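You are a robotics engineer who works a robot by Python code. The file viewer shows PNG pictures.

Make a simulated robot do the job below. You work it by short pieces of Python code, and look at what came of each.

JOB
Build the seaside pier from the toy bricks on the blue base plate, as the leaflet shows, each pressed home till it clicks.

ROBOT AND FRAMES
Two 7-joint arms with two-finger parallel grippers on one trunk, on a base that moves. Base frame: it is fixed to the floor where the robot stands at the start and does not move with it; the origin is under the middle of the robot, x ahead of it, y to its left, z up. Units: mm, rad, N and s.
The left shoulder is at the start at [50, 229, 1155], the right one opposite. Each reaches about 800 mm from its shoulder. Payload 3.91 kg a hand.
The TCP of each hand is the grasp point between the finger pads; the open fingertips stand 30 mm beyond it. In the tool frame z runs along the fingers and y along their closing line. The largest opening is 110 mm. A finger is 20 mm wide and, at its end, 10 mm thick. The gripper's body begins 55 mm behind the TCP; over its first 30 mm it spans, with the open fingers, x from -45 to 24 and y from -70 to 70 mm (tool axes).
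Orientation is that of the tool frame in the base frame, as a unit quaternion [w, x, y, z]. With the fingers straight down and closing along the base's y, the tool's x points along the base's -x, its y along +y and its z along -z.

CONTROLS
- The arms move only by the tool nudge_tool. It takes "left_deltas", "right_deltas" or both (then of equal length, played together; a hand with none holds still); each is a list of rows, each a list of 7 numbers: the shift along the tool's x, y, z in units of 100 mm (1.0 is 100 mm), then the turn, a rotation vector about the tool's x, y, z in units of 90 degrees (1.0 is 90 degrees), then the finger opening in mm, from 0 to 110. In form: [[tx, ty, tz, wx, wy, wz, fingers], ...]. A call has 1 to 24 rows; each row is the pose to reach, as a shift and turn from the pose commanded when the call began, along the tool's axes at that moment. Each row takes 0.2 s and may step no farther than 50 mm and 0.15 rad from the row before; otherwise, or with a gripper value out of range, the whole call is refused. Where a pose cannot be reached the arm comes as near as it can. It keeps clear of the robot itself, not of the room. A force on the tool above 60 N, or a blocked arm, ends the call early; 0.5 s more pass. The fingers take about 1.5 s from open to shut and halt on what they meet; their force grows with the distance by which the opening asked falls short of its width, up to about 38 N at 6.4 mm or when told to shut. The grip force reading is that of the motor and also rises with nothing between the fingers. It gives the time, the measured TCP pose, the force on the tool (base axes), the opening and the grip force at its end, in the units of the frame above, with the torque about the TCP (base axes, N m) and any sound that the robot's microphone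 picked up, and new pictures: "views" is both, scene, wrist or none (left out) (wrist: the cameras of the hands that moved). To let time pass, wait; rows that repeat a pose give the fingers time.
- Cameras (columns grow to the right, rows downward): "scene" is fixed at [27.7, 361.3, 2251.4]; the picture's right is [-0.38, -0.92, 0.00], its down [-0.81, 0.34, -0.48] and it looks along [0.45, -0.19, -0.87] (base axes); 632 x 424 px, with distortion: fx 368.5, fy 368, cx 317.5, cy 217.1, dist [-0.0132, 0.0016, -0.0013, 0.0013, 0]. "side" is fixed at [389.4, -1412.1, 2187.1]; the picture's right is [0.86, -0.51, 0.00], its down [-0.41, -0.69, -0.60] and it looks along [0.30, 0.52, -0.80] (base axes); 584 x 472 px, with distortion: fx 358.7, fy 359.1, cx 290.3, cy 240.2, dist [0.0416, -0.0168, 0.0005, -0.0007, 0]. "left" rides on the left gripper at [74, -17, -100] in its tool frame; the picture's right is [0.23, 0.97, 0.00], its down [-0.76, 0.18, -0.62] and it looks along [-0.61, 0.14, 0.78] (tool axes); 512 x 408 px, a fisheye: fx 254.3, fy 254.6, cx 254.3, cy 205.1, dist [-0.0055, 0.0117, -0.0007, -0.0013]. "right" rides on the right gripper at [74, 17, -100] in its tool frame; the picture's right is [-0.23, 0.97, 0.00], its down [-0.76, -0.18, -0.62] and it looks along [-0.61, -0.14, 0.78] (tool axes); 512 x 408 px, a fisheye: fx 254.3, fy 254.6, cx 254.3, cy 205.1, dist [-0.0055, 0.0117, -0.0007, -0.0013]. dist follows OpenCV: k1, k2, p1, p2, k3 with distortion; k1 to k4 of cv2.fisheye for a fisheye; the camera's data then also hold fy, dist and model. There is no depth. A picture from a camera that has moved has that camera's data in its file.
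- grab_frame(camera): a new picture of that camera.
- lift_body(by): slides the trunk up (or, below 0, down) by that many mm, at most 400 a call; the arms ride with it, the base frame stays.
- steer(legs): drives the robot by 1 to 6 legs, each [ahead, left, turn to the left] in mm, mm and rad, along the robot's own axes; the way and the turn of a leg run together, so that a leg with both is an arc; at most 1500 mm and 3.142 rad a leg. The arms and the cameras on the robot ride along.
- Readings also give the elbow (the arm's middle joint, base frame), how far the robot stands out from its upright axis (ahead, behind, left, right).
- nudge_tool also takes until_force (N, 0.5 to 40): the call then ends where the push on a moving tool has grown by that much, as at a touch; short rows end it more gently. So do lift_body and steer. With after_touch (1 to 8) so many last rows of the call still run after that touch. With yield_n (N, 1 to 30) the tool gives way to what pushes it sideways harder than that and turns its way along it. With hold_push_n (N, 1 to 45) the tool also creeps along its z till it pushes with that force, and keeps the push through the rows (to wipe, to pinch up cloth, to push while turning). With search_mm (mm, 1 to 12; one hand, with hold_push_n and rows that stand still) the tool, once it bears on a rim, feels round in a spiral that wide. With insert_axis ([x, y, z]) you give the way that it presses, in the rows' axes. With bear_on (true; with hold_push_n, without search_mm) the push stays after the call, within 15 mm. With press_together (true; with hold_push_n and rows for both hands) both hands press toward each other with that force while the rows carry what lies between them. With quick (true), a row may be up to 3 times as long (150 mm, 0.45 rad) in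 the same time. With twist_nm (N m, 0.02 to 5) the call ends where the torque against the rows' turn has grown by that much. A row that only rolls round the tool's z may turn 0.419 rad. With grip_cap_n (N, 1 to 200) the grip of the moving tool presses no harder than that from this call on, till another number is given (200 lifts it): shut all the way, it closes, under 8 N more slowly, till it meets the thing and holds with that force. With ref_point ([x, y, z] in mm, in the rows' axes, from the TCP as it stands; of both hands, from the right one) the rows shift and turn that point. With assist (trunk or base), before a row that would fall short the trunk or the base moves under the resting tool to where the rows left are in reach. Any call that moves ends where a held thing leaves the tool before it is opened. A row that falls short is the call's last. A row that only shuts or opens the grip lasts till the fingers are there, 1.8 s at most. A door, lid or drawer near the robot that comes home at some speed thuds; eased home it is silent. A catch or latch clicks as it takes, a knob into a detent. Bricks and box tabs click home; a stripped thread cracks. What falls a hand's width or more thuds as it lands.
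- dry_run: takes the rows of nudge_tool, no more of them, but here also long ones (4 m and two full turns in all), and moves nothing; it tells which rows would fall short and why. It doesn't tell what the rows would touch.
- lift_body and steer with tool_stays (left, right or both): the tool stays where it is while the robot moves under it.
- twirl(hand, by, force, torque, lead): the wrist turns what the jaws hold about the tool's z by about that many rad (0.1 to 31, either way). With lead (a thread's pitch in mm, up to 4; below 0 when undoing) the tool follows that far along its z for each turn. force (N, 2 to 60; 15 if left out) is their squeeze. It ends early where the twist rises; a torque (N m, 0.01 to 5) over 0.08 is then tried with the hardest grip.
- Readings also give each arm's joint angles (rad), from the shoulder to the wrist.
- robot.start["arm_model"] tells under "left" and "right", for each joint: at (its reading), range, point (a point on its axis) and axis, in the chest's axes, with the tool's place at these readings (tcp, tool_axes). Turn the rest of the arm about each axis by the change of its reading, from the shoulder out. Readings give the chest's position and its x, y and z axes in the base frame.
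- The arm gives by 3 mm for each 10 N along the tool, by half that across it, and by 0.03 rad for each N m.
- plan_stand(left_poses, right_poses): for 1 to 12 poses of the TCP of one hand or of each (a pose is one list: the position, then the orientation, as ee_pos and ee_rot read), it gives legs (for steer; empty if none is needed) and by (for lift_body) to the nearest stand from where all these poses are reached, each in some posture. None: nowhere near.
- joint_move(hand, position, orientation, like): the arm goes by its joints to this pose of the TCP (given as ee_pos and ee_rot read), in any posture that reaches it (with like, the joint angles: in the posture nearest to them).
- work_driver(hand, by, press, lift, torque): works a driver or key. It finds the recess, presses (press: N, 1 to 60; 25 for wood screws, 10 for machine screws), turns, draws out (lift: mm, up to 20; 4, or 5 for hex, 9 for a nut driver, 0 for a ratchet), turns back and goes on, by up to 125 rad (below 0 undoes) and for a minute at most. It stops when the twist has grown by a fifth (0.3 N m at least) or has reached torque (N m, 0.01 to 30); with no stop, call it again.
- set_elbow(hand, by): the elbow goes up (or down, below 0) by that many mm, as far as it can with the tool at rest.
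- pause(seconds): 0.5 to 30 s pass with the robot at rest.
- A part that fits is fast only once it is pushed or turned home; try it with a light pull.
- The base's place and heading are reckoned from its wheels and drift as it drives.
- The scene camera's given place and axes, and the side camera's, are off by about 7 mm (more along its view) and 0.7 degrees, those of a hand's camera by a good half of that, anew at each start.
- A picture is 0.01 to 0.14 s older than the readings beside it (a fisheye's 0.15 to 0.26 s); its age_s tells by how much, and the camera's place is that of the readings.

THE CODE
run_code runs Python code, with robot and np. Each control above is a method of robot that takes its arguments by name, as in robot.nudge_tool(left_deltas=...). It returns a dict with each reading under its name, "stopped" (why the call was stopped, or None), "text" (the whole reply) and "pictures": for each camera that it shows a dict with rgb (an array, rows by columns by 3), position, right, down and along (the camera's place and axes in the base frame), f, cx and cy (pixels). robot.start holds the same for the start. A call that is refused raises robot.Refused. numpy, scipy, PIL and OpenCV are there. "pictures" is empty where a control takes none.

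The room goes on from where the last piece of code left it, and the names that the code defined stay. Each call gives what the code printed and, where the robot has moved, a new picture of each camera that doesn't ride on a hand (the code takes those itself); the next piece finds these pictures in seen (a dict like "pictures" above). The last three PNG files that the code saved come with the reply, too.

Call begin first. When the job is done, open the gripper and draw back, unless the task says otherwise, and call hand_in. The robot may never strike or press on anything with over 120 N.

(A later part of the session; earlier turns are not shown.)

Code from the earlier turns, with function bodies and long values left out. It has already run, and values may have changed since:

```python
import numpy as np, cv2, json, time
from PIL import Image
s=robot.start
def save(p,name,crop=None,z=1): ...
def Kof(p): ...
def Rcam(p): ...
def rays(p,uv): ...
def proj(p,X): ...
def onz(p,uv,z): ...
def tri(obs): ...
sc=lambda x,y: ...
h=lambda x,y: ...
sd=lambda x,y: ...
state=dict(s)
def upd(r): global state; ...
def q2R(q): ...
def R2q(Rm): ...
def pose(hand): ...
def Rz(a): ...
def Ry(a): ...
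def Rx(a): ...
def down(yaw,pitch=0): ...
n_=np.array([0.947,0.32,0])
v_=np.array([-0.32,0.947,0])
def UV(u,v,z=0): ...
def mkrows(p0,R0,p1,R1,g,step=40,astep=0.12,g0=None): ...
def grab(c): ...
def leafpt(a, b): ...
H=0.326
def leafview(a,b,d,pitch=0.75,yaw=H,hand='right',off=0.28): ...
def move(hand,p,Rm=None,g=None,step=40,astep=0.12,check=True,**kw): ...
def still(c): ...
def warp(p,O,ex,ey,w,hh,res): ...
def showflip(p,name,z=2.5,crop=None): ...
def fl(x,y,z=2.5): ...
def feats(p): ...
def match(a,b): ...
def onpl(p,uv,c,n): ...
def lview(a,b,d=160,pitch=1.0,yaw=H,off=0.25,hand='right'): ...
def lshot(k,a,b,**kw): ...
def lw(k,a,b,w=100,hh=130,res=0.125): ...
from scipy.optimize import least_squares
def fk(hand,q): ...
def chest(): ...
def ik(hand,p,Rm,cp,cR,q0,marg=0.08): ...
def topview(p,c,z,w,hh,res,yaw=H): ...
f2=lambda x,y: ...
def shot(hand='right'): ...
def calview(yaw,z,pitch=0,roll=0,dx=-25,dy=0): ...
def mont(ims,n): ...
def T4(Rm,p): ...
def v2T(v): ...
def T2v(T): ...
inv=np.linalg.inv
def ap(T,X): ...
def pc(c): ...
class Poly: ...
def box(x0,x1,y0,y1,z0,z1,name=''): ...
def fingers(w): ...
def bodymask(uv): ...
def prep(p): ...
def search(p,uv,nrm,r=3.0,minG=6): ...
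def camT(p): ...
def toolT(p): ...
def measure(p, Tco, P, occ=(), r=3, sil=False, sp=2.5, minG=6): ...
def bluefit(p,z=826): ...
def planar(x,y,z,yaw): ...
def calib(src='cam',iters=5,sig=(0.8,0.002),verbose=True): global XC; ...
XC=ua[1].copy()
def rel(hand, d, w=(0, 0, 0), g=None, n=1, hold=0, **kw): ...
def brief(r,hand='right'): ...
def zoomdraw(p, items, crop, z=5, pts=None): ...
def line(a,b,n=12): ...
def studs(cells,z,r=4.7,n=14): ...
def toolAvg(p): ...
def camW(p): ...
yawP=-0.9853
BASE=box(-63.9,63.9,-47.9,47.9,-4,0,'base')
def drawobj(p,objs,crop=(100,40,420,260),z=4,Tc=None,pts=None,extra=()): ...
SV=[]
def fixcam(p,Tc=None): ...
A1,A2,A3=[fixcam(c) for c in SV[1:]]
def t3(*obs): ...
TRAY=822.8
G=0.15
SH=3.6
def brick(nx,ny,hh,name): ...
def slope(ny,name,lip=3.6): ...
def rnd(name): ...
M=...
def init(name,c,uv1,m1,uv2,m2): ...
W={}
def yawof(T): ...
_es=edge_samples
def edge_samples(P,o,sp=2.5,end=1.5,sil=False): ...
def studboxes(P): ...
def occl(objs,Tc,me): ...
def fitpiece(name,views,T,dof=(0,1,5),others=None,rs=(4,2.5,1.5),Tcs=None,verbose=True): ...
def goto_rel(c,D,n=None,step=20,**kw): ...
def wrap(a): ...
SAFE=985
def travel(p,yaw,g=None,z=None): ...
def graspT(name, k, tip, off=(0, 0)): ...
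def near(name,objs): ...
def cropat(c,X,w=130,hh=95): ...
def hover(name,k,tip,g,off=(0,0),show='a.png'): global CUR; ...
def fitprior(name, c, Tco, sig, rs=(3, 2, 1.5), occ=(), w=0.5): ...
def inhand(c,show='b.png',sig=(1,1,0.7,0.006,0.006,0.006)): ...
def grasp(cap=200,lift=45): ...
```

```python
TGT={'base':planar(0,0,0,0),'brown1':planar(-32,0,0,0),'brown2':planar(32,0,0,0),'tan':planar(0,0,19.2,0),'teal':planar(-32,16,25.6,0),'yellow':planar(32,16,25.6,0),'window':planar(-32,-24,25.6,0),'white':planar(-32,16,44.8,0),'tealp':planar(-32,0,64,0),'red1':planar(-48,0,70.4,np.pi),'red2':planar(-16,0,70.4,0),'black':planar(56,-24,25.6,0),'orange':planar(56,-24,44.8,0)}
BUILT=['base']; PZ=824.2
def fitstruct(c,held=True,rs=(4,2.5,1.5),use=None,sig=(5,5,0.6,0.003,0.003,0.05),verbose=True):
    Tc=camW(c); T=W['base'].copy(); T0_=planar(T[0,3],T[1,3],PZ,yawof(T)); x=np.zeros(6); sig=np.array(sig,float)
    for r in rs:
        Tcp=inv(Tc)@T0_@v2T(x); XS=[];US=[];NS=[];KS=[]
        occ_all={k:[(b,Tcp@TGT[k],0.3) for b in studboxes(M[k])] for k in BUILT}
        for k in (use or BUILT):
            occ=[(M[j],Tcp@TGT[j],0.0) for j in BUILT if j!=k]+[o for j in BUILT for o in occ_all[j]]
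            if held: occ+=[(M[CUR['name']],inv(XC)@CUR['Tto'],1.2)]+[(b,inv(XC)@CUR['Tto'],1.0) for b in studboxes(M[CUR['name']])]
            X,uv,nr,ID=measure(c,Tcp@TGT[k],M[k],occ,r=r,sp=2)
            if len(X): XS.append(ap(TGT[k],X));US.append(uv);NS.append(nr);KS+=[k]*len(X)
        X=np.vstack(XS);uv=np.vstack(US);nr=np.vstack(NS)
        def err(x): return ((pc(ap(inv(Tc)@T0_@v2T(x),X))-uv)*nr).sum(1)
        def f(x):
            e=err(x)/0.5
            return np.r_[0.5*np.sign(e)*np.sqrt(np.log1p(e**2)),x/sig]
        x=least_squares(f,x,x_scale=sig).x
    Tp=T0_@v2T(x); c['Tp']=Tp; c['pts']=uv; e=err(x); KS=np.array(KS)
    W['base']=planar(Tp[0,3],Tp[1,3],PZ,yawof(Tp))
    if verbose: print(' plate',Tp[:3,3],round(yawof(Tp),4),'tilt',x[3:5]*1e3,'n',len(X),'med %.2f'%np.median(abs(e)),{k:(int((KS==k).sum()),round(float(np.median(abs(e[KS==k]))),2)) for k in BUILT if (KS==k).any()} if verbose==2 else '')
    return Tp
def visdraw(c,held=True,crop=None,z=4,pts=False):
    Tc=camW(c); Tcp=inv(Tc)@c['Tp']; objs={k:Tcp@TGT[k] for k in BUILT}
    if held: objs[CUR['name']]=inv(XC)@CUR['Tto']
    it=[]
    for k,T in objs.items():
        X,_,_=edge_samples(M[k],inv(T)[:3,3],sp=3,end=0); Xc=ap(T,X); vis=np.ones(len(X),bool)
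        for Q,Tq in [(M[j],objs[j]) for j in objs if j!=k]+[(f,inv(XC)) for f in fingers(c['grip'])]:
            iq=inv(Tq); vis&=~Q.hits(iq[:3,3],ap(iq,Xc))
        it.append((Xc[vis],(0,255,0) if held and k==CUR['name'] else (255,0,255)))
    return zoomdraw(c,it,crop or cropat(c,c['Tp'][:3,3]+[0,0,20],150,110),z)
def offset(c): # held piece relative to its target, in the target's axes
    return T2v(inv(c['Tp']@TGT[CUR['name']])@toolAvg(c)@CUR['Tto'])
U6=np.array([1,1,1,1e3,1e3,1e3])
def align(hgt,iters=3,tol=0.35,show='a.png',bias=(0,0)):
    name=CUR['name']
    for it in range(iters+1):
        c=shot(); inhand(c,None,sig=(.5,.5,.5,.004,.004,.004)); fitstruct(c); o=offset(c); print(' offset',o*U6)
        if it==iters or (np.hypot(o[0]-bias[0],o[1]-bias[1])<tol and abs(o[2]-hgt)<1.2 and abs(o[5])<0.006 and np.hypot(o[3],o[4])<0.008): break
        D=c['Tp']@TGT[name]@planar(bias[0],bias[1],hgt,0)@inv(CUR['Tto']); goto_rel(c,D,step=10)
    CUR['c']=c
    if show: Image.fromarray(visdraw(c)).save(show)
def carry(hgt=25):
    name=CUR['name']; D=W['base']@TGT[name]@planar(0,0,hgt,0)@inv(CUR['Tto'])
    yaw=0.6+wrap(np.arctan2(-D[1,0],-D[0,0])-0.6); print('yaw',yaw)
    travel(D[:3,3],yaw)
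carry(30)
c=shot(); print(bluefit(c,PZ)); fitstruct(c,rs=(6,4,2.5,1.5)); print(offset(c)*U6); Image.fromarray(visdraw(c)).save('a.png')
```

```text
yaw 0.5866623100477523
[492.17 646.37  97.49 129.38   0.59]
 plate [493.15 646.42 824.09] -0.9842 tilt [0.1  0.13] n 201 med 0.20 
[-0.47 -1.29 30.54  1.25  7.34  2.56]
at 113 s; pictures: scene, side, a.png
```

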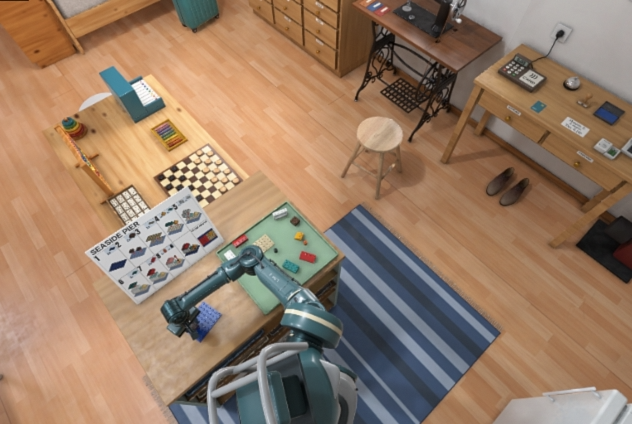

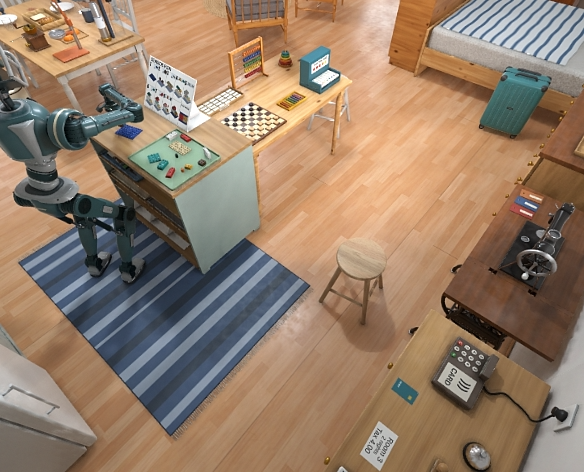

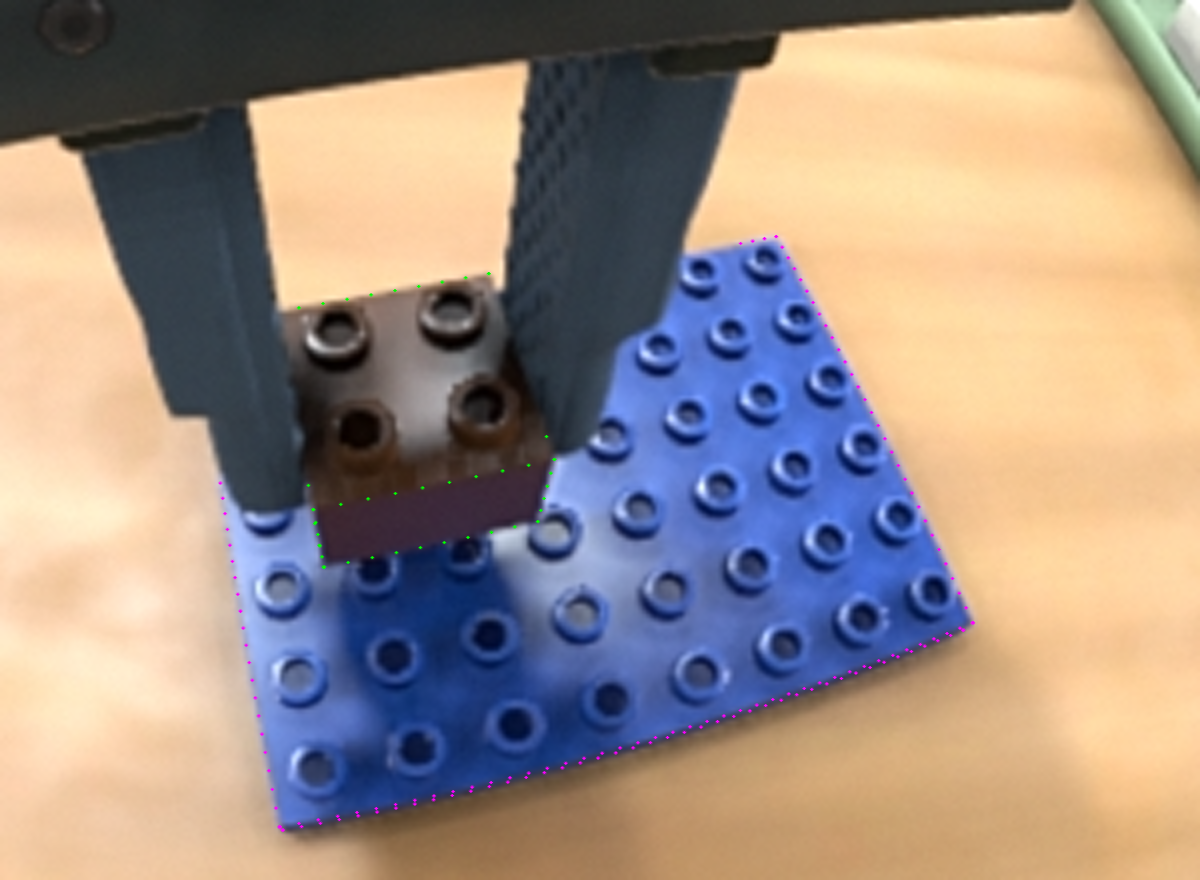

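```python
align(7)
r=rel('right',[0,0,10],n=12,until_force=4); brief(r)
c=shot(); brief(state); inhand(c,None); fitstruct(c); print(offset(c)*U6); Image.fromarray(visdraw(c)).save('b.png')
```

```text
in hand: change [-0.04  0.02 -0.04 -1.07 -0.07  0.46] n 87 med 0.19 | vs nominal [ 0.32 -0.24 -1.   -1.88  0.67 -0.71]
 plate [493.21 646.47 824.08] -0.9831 tilt [0.25 0.09] n 201 med 0.20 
 offset [-0.51 -1.32 30.44 -0.05  7.32  1.99]
 in hand: change [-0.27 -0.25  0.34 -0.79 -0.1  -0.91] n 89 med 0.26 | vs nominal [ 0.06 -0.49 -0.66 -2.67  0.57 -1.62]
 plate [493.92 645.37 823.55] -0.9834 tilt [-0.42 -0.27] n 207 med 0.26 
 offset [-0.76 -0.13  7.33 -2.59 -6.24  1.42]
 in hand: change [-0.05 -0.1   0.22 -0.44 -0.06 -0.59] n 90 med 0.20 | vs nominal [ 0.   -0.59 -0.44 -3.12  0.51 -2.21]
 plate [492.6  645.36 823.48] -0.9836 tilt [-0.38 -0.19] n 206 med 0.24 
 offset [-0.1   0.38  7.66  3.74 -0.98  1.07]
 in hand: change [-0.02 -0.11  0.25 -0.51 -0.03 -0.56] n 89 med 0.19 | vs nominal [-0.01 -0.7  -0.19 -3.63  0.48 -2.77]
 plate [494.25 644.7  823.79] -0.9822 tilt [-0.52 -0.46] n 207 med 0.24 
 offset [-0.23  0.06  6.72 -0.2   4.   -4.88]
{'stopped': "stopped in row 9 (right hand): the force on the tool changed by as much as was asked; the commanded pose now lies on the row's line, as far along as the tool got", 'time_s': 119.5, 'ee_pos': [475.8, 673.4, 863.2], 'contact_force': [-0.5, -0.8, 0.6], 'torque': [0.0, -0.01, 0.0], 'grip_width': 30.6, 'grasp_force': 37.7, 'stopped in row 9 (right hand)': "the force on the tool changed by as much as was asked; the commanded pose now lies on the row's line, as far along as the tool got"}
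{'time_s': 120.0, 'ee_pos': [475.9, 673.4, 863.2], 'contact_force': [0.4, 0.6, -0.1], 'torque': [0.01, 0.02, 0.0], 'grip_width': 30.6, 'grasp_force': 38.1, 'arm_model': {'left': {'at': [0.33022, 1.99631, 0.05655, 2.10871, 2.12843, -1.69018, 0.5133], 'range': [[-1.15192, 2.96706], [-0.40143, 2.56563], [-2.56563, 2.56563], [0.03491, 2.51327], [-2.86234, 2.86234], [-2.00713, 2.00713], [-3.00197, 3.00197]], 'point': [[50.0, 164.6, 0.0], [50.0, 229.0, 0.0], [37.6, 313.7, 36.3], [27.1, 510.9, 128.5], [117.3, 479.6, 150.5], [293.9, 380.3, 174.9], [293.9, 380.3, 119.9]], 'axis': [[0.0, -1.0, 0.0], [0.946, 0.0, 0.3243], [0.1338, -0.9109, -0.3904], [0.3483, 0.4121, -0.8419], [-0.8653, 0.4867, -0.1198], [-0.4902, -0.8716, -0.0009], [-0.001, -0.0004, 1.0]], 'slides': [False, False, False, False, False, False, False], 'tcp': [294.1, 380.4, -15.1], 'tool_axes': [[-1.0, -0.001, -0.001], [-0.001, 1.0, 0.0004], [0.001, 0.0004, -1.0]]}, 'right': {'at': [1.62595, 0.03281, -1.29521, 1.48021, 1.60221, -1.85179, 1.45944], 'range': [[-1.15192, 2.96706], [-0.40143, 2.56563], [-2.56563, 2.56563], [0.03491, 2.51327], [-2.86234, 2.86234], [-2.00713, 2.00713], [-3.00197, 3.00197]], 'point': [[50.0, -164.6, 0.0], [50.0, -229.0, 0.0], [142.8, -232.1, 5.1], [359.7, -219.9, 22.6], [389.8, -130.7, 49.8], [411.6, 64.1, 106.4], [411.6, 64.1, 51.4]], 'axis': [[0.0, -1.0, 0.0], [0.0552, 0.0, -0.9985], [0.9979, -0.0328, 0.0551], [-0.062, -0.272, 0.9603], [0.1068, 0.9548, 0.2773], [0.9938, -0.1111, 0.0], [0.0, 0.0, -1.0]], 'slides': [False, False, False, False, False, False, False], 'tcp': [411.6, 64.1, -83.6], 'tool_axes': [[-1.0, 0.0001, 0.0], [0.0001, 1.0, 0.0], [0.0, 0.0, -1.0]]}}, 'mean force': [-0.1, -0.3, -0.12], 'stopped in row 14 (right hand)': "the force on the tool changed by as much as was asked;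 the commanded pose now lies on the row's line, as far along as the tool got", 'stopped in row 9 (right hand)': "the force on the tool changed by as much as was asked; the commanded pose now lies on the row's line, as far along as the tool got"}
 in hand: change [ 0.11 -0.08  0.09 -0.51  0.27 -1.01] n 91 med 0.16 | vs nominal [ 0.1  -0.79 -0.09 -4.14  0.75 -3.78]
 plate [493.1  646.34 823.36] -0.9889 tilt [-0.33 -0.  ] n 207 med 0.24 
[-0.22  0.14  3.13 -0.43  4.49  0.39]
at 120 s; pictures: scene, side, a.png, b.png
```

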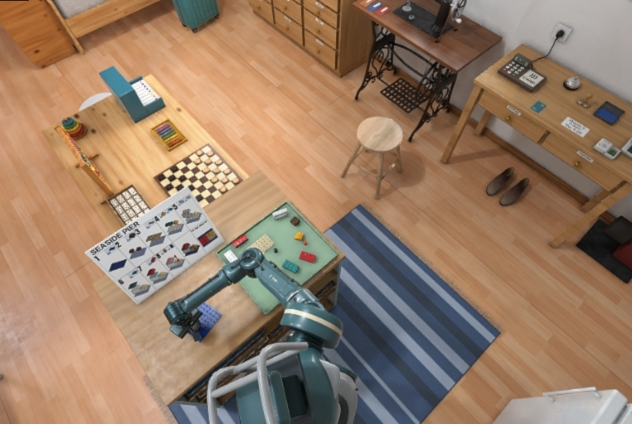

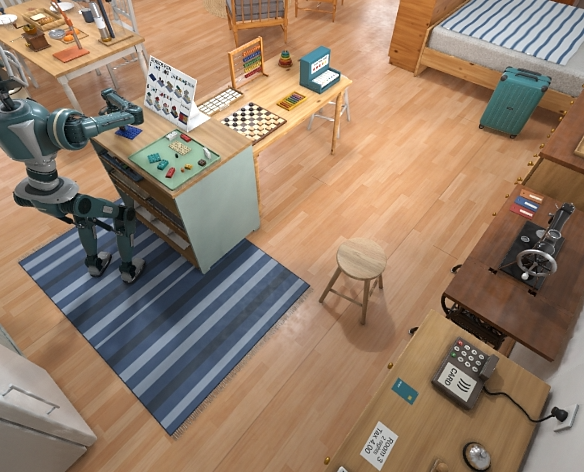

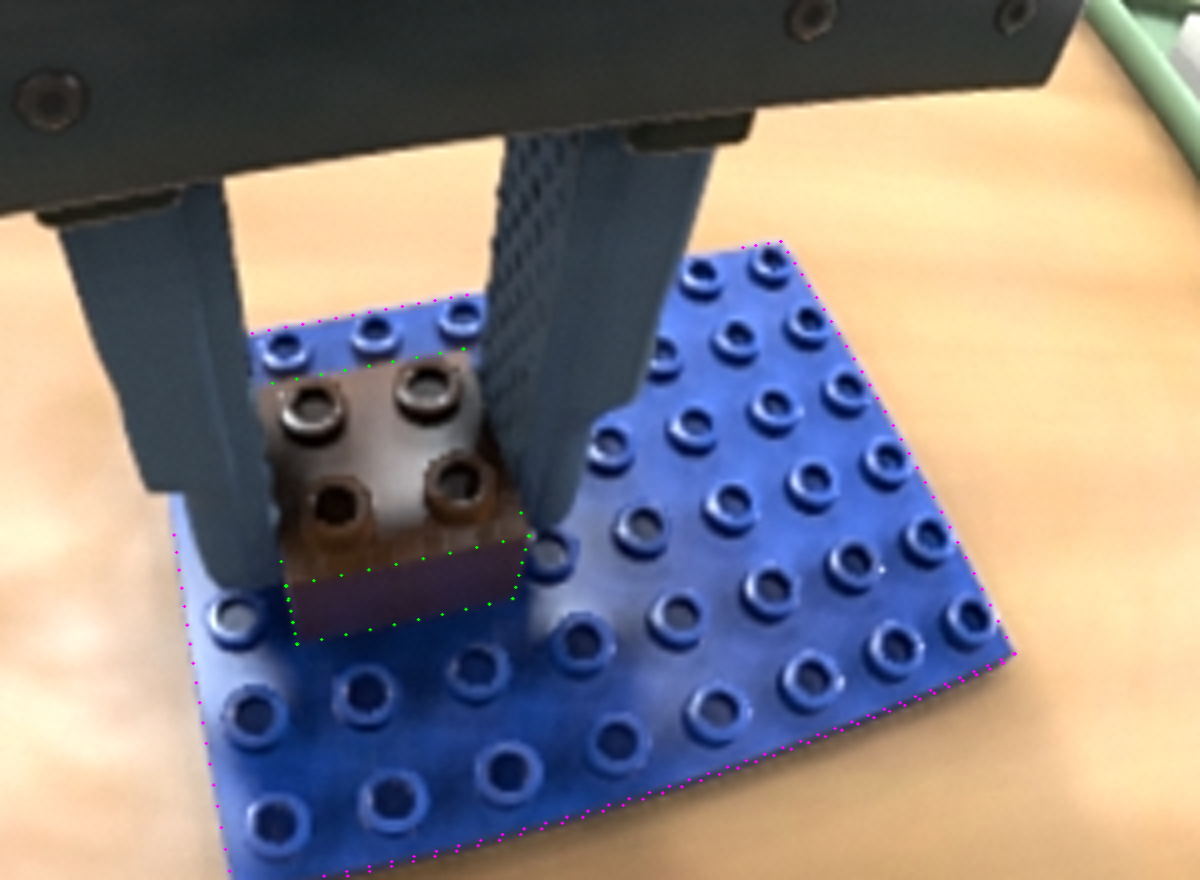

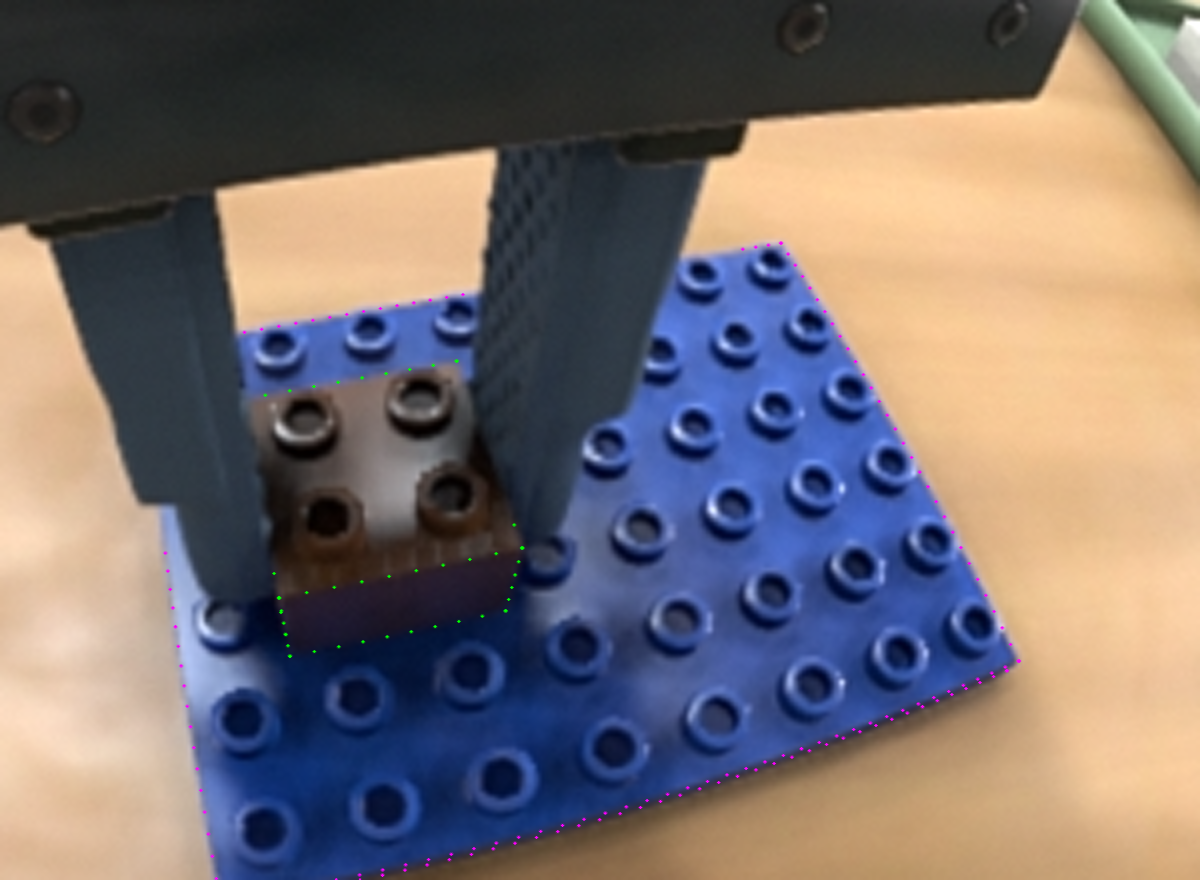

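```python
def upd(r):
    for k,v in r.items():
        if k!='pictures' and (k in s or k.endswith('mean force')): state[k]=v
    return r
for k in list(state):
    if k not in s or k=='arm_model': del state[k]
r=rel('right',[0,0,0],hold=9,hold_push_n=22); print(r['text'])
c=shot(); inhand(c,None); fitstruct(c); print(offset(c)*U6); Image.fromarray(visdraw(c)).save('b.png')
```

```text
time_s: 122.2
left_ee_pos: [-19.7, 863.6, 1141.0]
left_ee_rot: [0.002, -0.393, 0.919, 0.0]
left_contact_force: [-0.7, 0.0, 0.1]
left_mean force: [0.05, -0.06, -0.15]
left_torque: [-0.04, 0.04, 0.03]
left_grip_width: 109.9
left_grasp_force: 0.1
left_joint angles: [0.335, 1.984, 0.045, 2.119, 2.115, -1.688, 0.52]
left_elbow: [-297.7, 766.4, 1281.0]
right_ee_pos: [475.6, 672.7, 860.9]
right_ee_rot: [0.003, -0.288, 0.958, 0.001]
right_contact_force: [-0.9, -2.9, 21.9]
right_mean force: [0.7, -2.34, 18.26]
right_torque: [-0.31, -0.02, -0.01]
right_grip_width: 30.6
right_grasp_force: 38.0
right_joint angles: [1.267, 0.476, -1.482, 1.496, 1.302, -1.496, 1.241]
right_elbow: [531.6, 379.5, 1074.4]
right joints allow a turn about the tool's z of: [1.745, -4.189]
trunk travel left (down, up): [-379.0, 124.0]
robot x, y, heading: [54.6, 392.3, 0.808]
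stands out: [543.0, 295.0, 585.0, 417.0]
chest position: [53.1, 388.3, 1159.1]
chest axes: [[0.6904, 0.7235, 0.002], [-0.7235, 0.6904, -0.0002], [-0.0015, -0.0013, 1.0]]
heard: click
 in hand: change [ 0.01  0.1  -0.21 -0.47  0.06 -0.41] n 90 med 0.25 | vs nominal [ 0.11 -0.69 -0.31 -4.61  0.8  -4.2 ]
 plate [492.66 645.79 824.  ] -0.99 tilt [-0.64 -0.58] n 204 med 0.21 
[-0.26  0.27  0.01  2.78  1.86 -0.22]
at 123 s; pictures: scene, side, b.png
```

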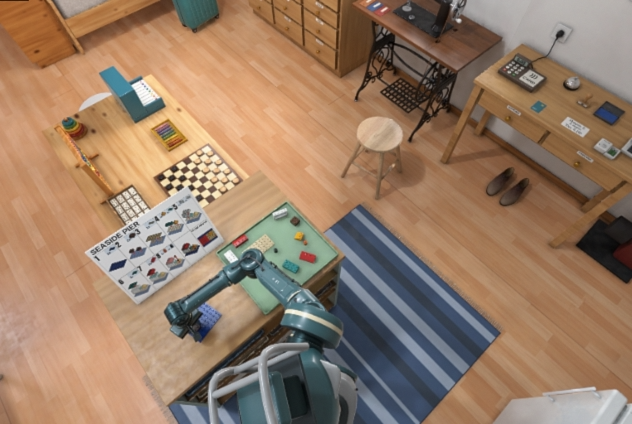

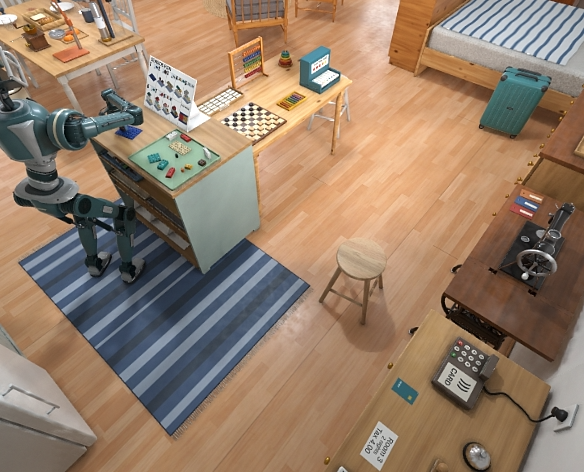

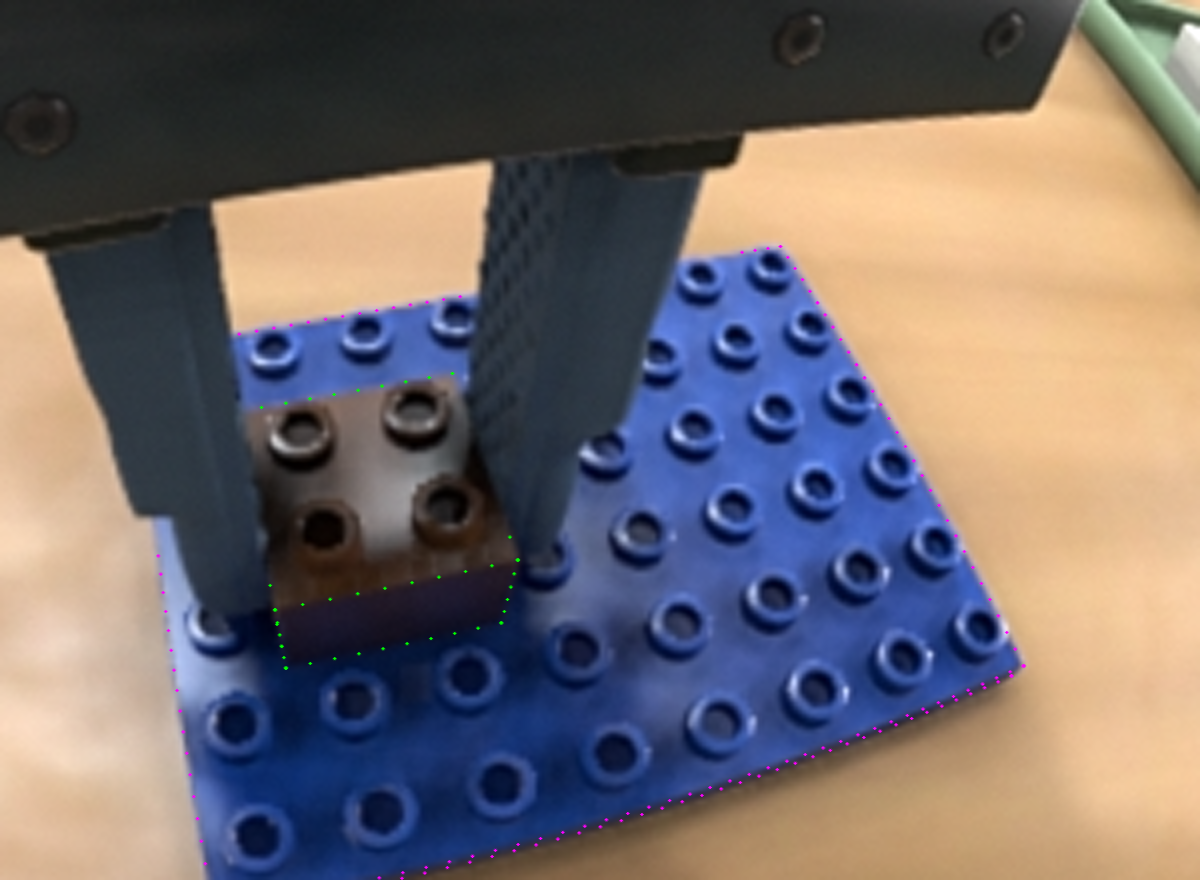

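```python
def unload():
    for i in range(4):
        r=upd(robot.pause(seconds=0.5)); f=r['right_mean force']; 
        if f[2]<2.5: break
        rel('right',[0,0,-0.27*f[2]])
    print(' force',f)
def release(g,up=45,show='a.png'):
    name=CUR['name']; unload()
    r=rel('right',[0,0,0],g=g,hold=1); brief(r)
    r=rel('right',[0,0,-12],n=3,until_force=6); 
    if r['stopped']: brief(r); return
    rel('right',[0,0,-(up-12)],n=3)
    if name not in BUILT: BUILT.append(name)
    W.pop(name,None)
    c=shot(); fitstruct(c,held=False,verbose=2); checkpiece(c,name)
    if show: Image.fromarray(visdraw(c,held=False)).save(show)
def checkpiece(c,name):
    Tcp=inv(camW(c))@c['Tp']
    _,x,n,med=fitprior(name,c,Tcp@TGT[name],(1,1,1,.02,.02,.02),occ=[(M[j],Tcp@TGT[j],0.0) for j in BUILT if j!=name]); print(' ',name,'vs its place',x*U6,n,round(med,2))
def inhand(c,show='b.png',sig=(0.7,0.5,0.6,0.006,0.006,0.006)):
    name=CUR['name']
    if 'Tto0' not in CUR: CUR['Tto0']=CUR['Tto'].copy()
    Tco,x,n,med=fitprior(name,c,inv(XC)@CUR['Tto0'],sig)
    CUR['Tto']=XC@Tco
    print(' in hand vs nominal',T2v(CUR['Gt']@CUR['Tto'])*U6,'n',n,'med %.2f'%med)
    if show:
        Tw=toolAvg(c)@CUR['Tto']; Image.fromarray(drawobj(c,[(M[name],Tw,(255,0,255))],crop=cropat(c,Tw[:3,3]),z=4)).save(show)
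release(42,show='c.png')
hover('brown2',1,6.5,46)
```

```text
force [-0.23, -0.58, 3.33]
{'time_s': 126.9, 'ee_pos': [475.6, 672.8, 860.9], 'contact_force': [-0.8, 0.5, 3.1], 'mean force': [0.12, -0.03, 1.65], 'torque': [-0.02, 0.03, -0.01], 'grip_width': 41.6, 'grasp_force': 0.0}
 plate [494.21 643.85 823.7 ] -0.9883 tilt [-1.2  -0.98] n 342 med 0.17 {'base': (226, 0.19), 'brown1': (116, 0.15)}
  brown1 vs its place [ 0.05  0.14 -0.14  1.69 -4.04  0.74] 160 0.15
brown2 [755.85 153.59 822.8 ] -1.124 n 92 med 0.24
 err [-1.33  1.66  9.8  -8.37  2.07  3.24]
brown2 [756.79 152.74 822.8 ] -1.134 n 114 med 0.26
 err [-0.26 -0.94 -0.3   3.03  2.03 14.54]
brown2 [755.47 152.72 822.8 ] -1.133 n 116 med 0.31
 to grasp [ 0.17  0.2  27.99 -3.01 -4.27 -1.63] [1.121, 1.613, -1.429, 1.225, 1.693, -1.293, -0.031]
at 138 s; pictures: scene, side, c.png, a.png
```

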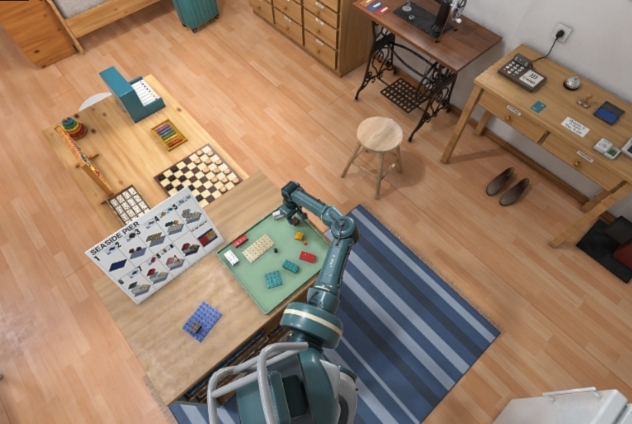

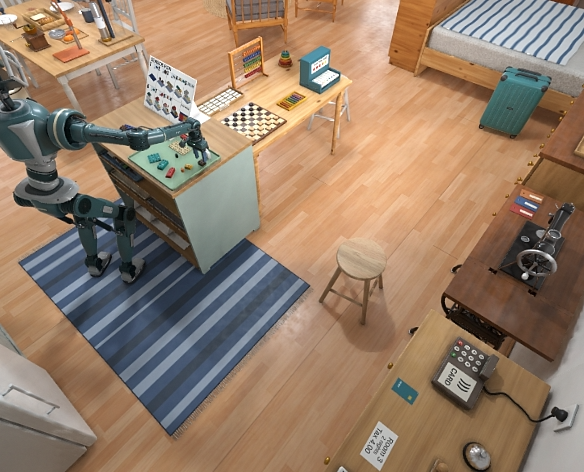

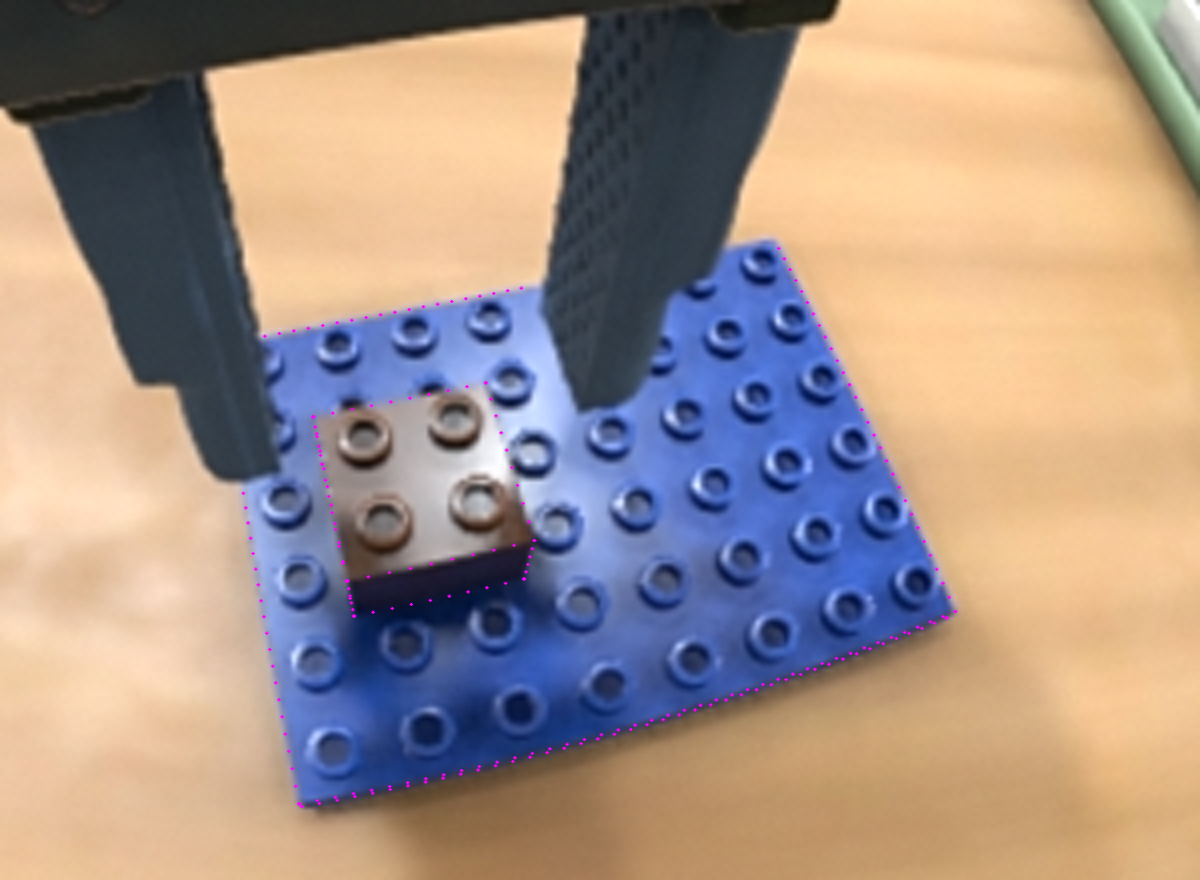

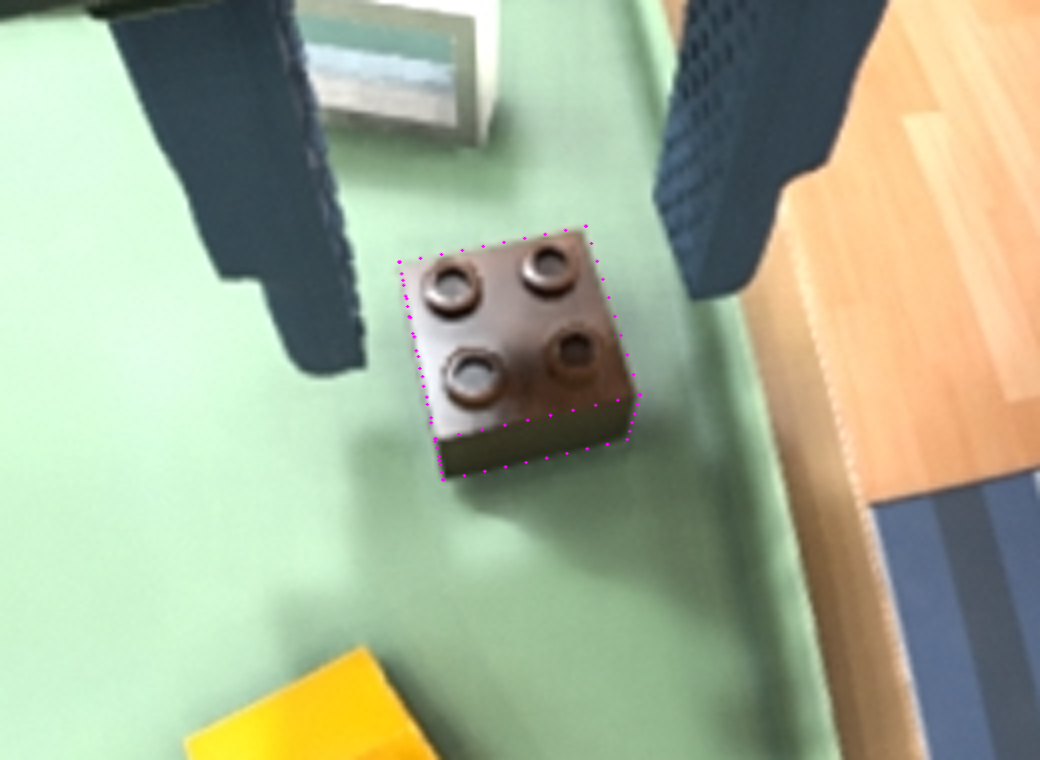

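```python
print('rim corners',t3((A1,(412,352)),(A2,(121,371))),t3((A1,(1124,199)),(A3,(783,39))))
rc=onz(A3,[f2(1056,640)],838)[0]
for X in (t3((A1,(412,352)),(A2,(121,371)))[0],t3((A1,(1124,199)),(A3,(783,39)))[0],rc): print(X@n_,X@v_)
for k in W:
    Vv=ap(W[k],M[k].V); print(k,'u',(Vv@n_).min().round(),(Vv@n_).max().round(),'v',(Vv@v_).min().round(),(Vv@v_).max().round(),round(wrap(yawof(W[k])-H),2))
W['brown2']=W['brown2']@planar(0,0,0,np.pi/2)
hover('brown2',1,6.5,46)
```

```text
rim corners (array([747. , 513. , 833.5]), [0.0, 0.0]) (array([860.3, 153.1, 837.1]), [1.2, 1.2])
871.569 246.771
863.6960999999999 -130.3103
529.4249000942316 -128.22289696675153
brown2 u 747.0 782.0 v -115.0 -80.0 -1.46
tan u 738.0 804.0 v 37.0 166.0 -1.55
white u 776.0 840.0 v 197.0 229.0 -0.01
red1 u 832.0 867.0 v 107.0 172.0 -0.05
window u 814.0 848.0 v -101.0 -35.0 -1.88
yellow u 675.0 718.0 v -83.0 -41.0 0.45
teal u 579.0 649.0 v 28.0 79.0 -2.8
tealp u 579.0 663.0 v 98.0 182.0 -2.0
red2 u 564.0 635.0 v -56.0 3.0 2.09
black u 703.0 719.0 v 47.0 62.0 -0.33
orange u 647.0 663.0 v -70.0 -54.0 -0.33
base u 612.0 737.0 v 378.0 526.0 -1.31
brown2 [755.67 153.96 822.8 ] 0.443 n 117 med 0.35
 err [-2.31 -1.1   9.28  5.34 -3.22 -4.52]
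brown2 [755.02 154.27 822.8 ] 0.446 n 117 med 0.29
 err [-0.19  0.24  1.52 -1.15  1.54 -8.59]
brown2 [755.34 154.32 822.8 ] 0.443 n 117 med 0.32
 to grasp [-0.29  0.16 28.08 -2.7   2.64  3.49] [1.033, 1.623, -1.342, 1.237, 1.703, -1.29, -1.611]
at 146 s; pictures: scene, side, a.png
```

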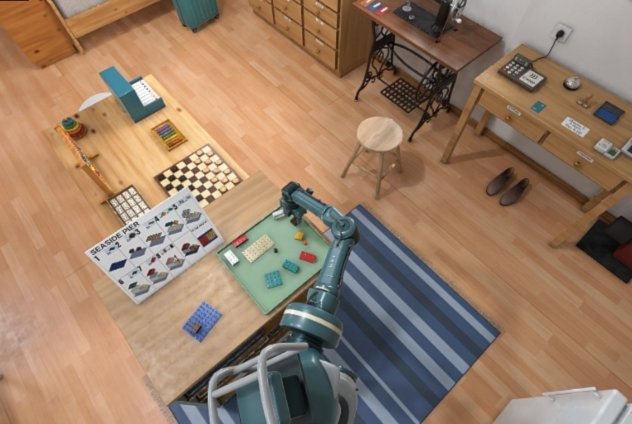

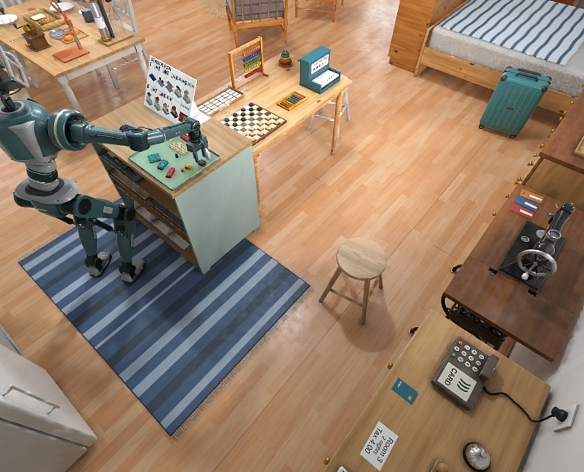

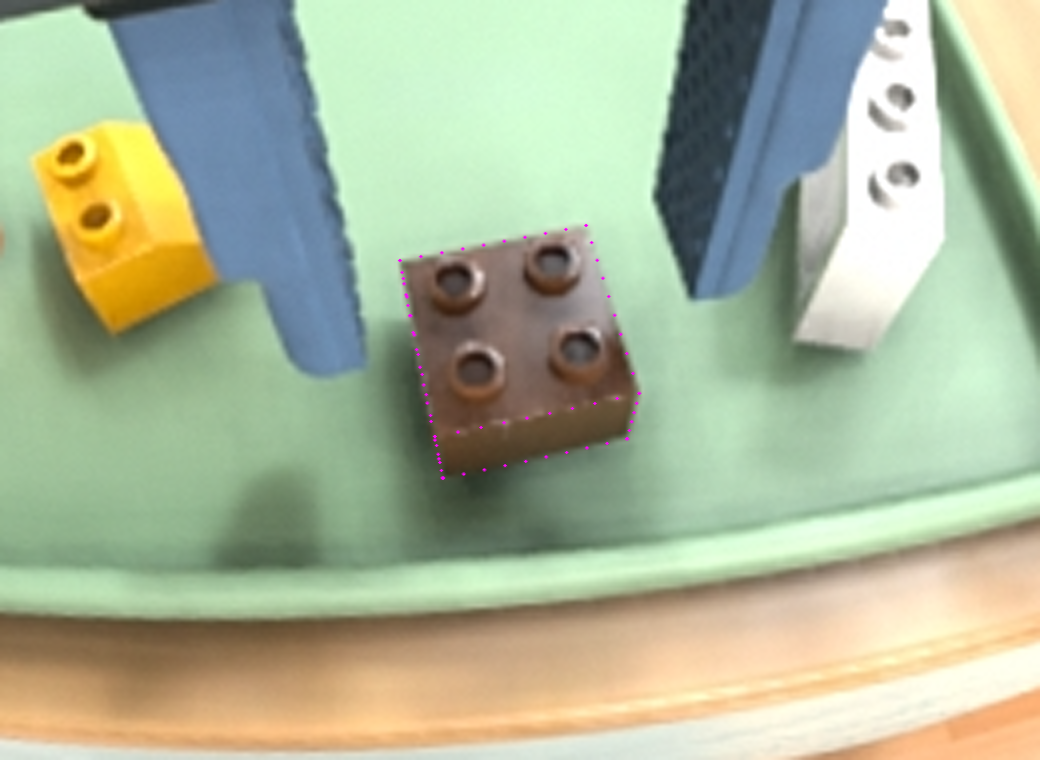

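```python
grasp()
def align(hgt,iters=4,tol=0.35,show='a.png',bias=(0,0)):
    name=CUR['name']
    for it in range(iters+1):
        c=shot(); inhand(c,None); fitstruct(c); o=offset(c); print(' offset',o*U6)
        if it==iters or (np.hypot(o[0]-bias[0],o[1]-bias[1])<tol and abs(o[2]-hgt)<1.2 and abs(o[5])<0.005 and np.hypot(o[3],o[4])<0.009): break
        gain=0.8 if np.hypot(o[3],o[4])>0.008 else 0.4
        v=np.r_[bias[0],bias[1],hgt,o[3]*(1-gain),o[4]*(1-gain),0]
        D=c['Tp']@TGT[name]@v2T(v)@inv(CUR['Tto']); goto_rel(c,D,step=10)
    CUR['c']=c
    if show: Image.fromarray(visdraw(c)).save(show)
def look(show='b.png'):
    c=shot(); inhand(c,None); fitstruct(c); o=offset(c); print(' offset',o*U6); CUR['c']=c
    if show: Image.fromarray(visdraw(c)).save(show)
    return o
def checkplate():
    c=shot(); old=W['base'].copy(); fitstruct(c,rs=(6,4,2.5,1.5),verbose=2); print(' moved',T2v(inv(old)@W['base'])*U6); return c
carry(30); c=checkplate(); Image.fromarray(visdraw(c)).save('a.png')
```

```text
{'time_s': 147.9, 'ee_pos': [754.3, 154.8, 858.2], 'contact_force': [-0.8, 0.5, -0.6], 'torque': [0.05, 0.03, 0.02], 'grip_width': 45.8, 'grasp_force': 0.1}
brown2 [754.53 154.18 822.8 ] 0.442 n 115 med 0.42
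 at grasp [ 0.87 -0.04 -1.12 -2.42  2.15  4.94]
brown2 [755.42 153.85 822.8 ] 0.449 n 115 med 0.32
{'time_s': 150.8, 'ee_pos': [754.4, 154.4, 859.1], 'contact_force': [0.4, -0.5, 0.6], 'mean force': [-0.14, 0.17, -0.09], 'torque': [-0.03, 0.0, -0.01], 'grip_width': 30.6, 'grasp_force': 37.4}
{'time_s': 152.6, 'ee_pos': [755.0, 154.4, 904.6], 'contact_force': [-0.8, -0.1, 0.1], 'torque': [0.01, -0.04, 0.03], 'grip_width': 30.3, 'grasp_force': 38.1}
 in hand vs nominal [ 0.25  0.15 -0.75 -3.72  0.19  0.3 ] n 88 med 0.17
yaw 0.582142782223887
 plate [493.65 645.01 823.78] -0.9899 tilt [-0.33 -1.62] n 326 med 0.21 {'base': (214, 0.25), 'brown1': (112, 0.16)}
 moved [-1.28  0.18  0.    0.    0.   -1.55]
at 159 s; pictures: scene, side, b.png, a.png
```

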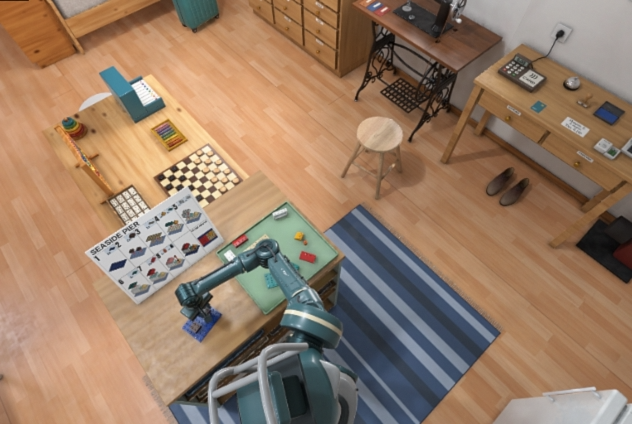

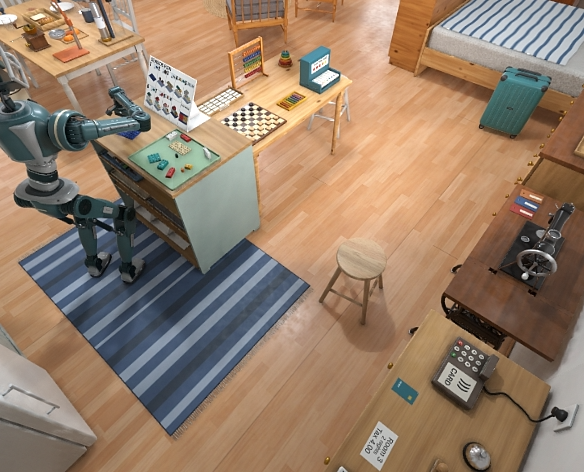

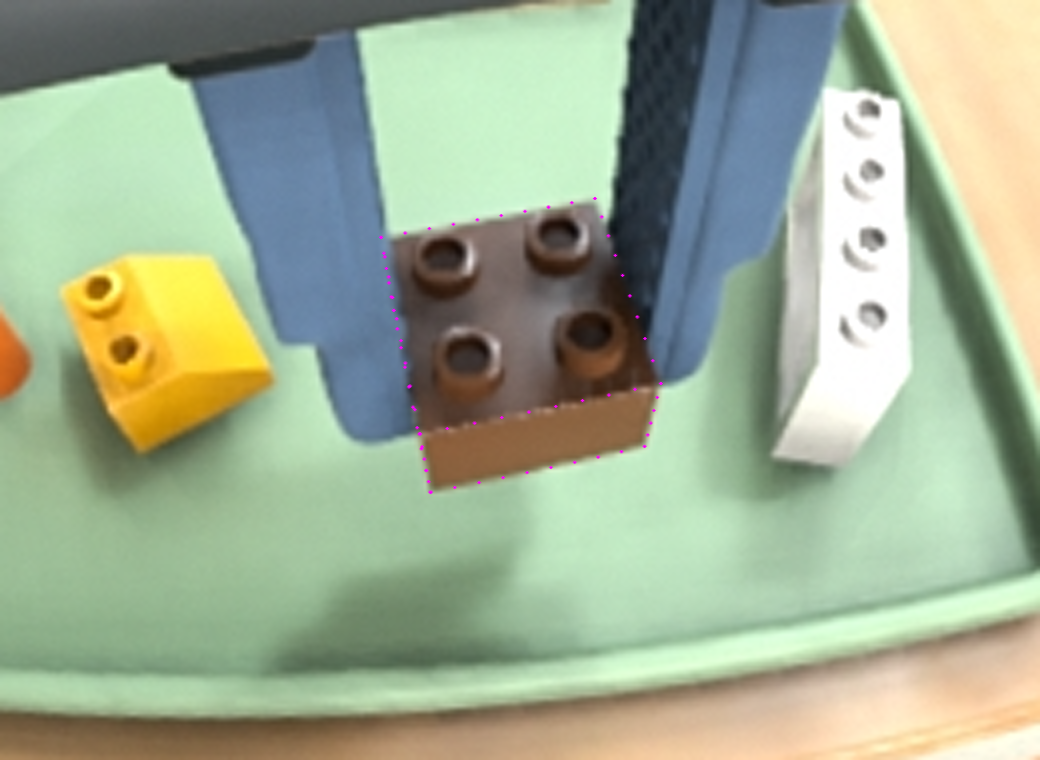

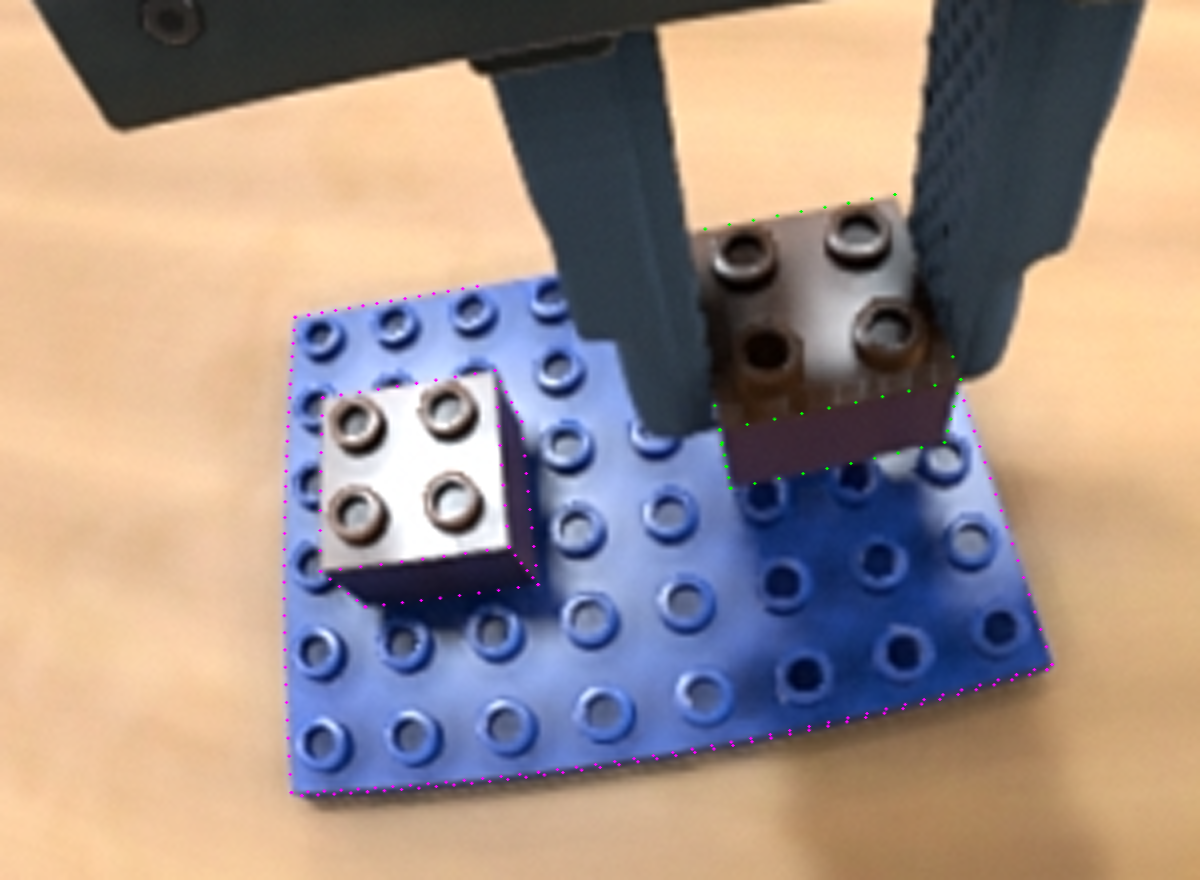

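```python
def overlay(im,left,front,right,zs,names):
    im=im.copy(); left,front,right=map(lambda a:np.array(a,float),(left,front,right))
    ex=(front-left)/128; ey=(right-front)/96
    pr=lambda X: left+np.outer(X[:,0]+64,ex)+np.outer(X[:,1]+48,ey)+np.outer(X[:,2],[0,-zs])
    o=np.array([0.5,-0.72,0.55])*1e4
    for k in names:
        X,_,_=edge_samples(M[k],ap(inv(TGT[k]),o),sp=3,end=0); X=ap(TGT[k],X); vis=np.ones(len(X),bool)
        for j in names:
            if j!=k: vis&=~M[j].hits(ap(inv(TGT[j]),o),ap(inv(TGT[j]),X))
        for u in pr(X[vis]): cv2.circle(im,(int(u[0]),int(u[1])),2,(0,255,0),-1)
    return im
i3=overlay(lw(3,170,100,180,120),(736,662),(1118,806),(1319,655),3.0,['base','brown1','brown2'])[300:860,700:1360]
i5=overlay(lw(5,372,90,110,130),(126,850),(510,992),(714,840),3.0,['base','brown1','brown2','tan','teal','yellow'])[460:1020,90:750]
i9=overlay(lw(9,330,235,170,110),(53,541),(436,684),(639,532),3.0,list(TGT))[140:700,20:680]
Image.fromarray(np.vstack([np.hstack([i3,i5]),np.hstack([i9,i9*0])])).save('a.png')
```

```text
at 159 s; pictures: a.png
```

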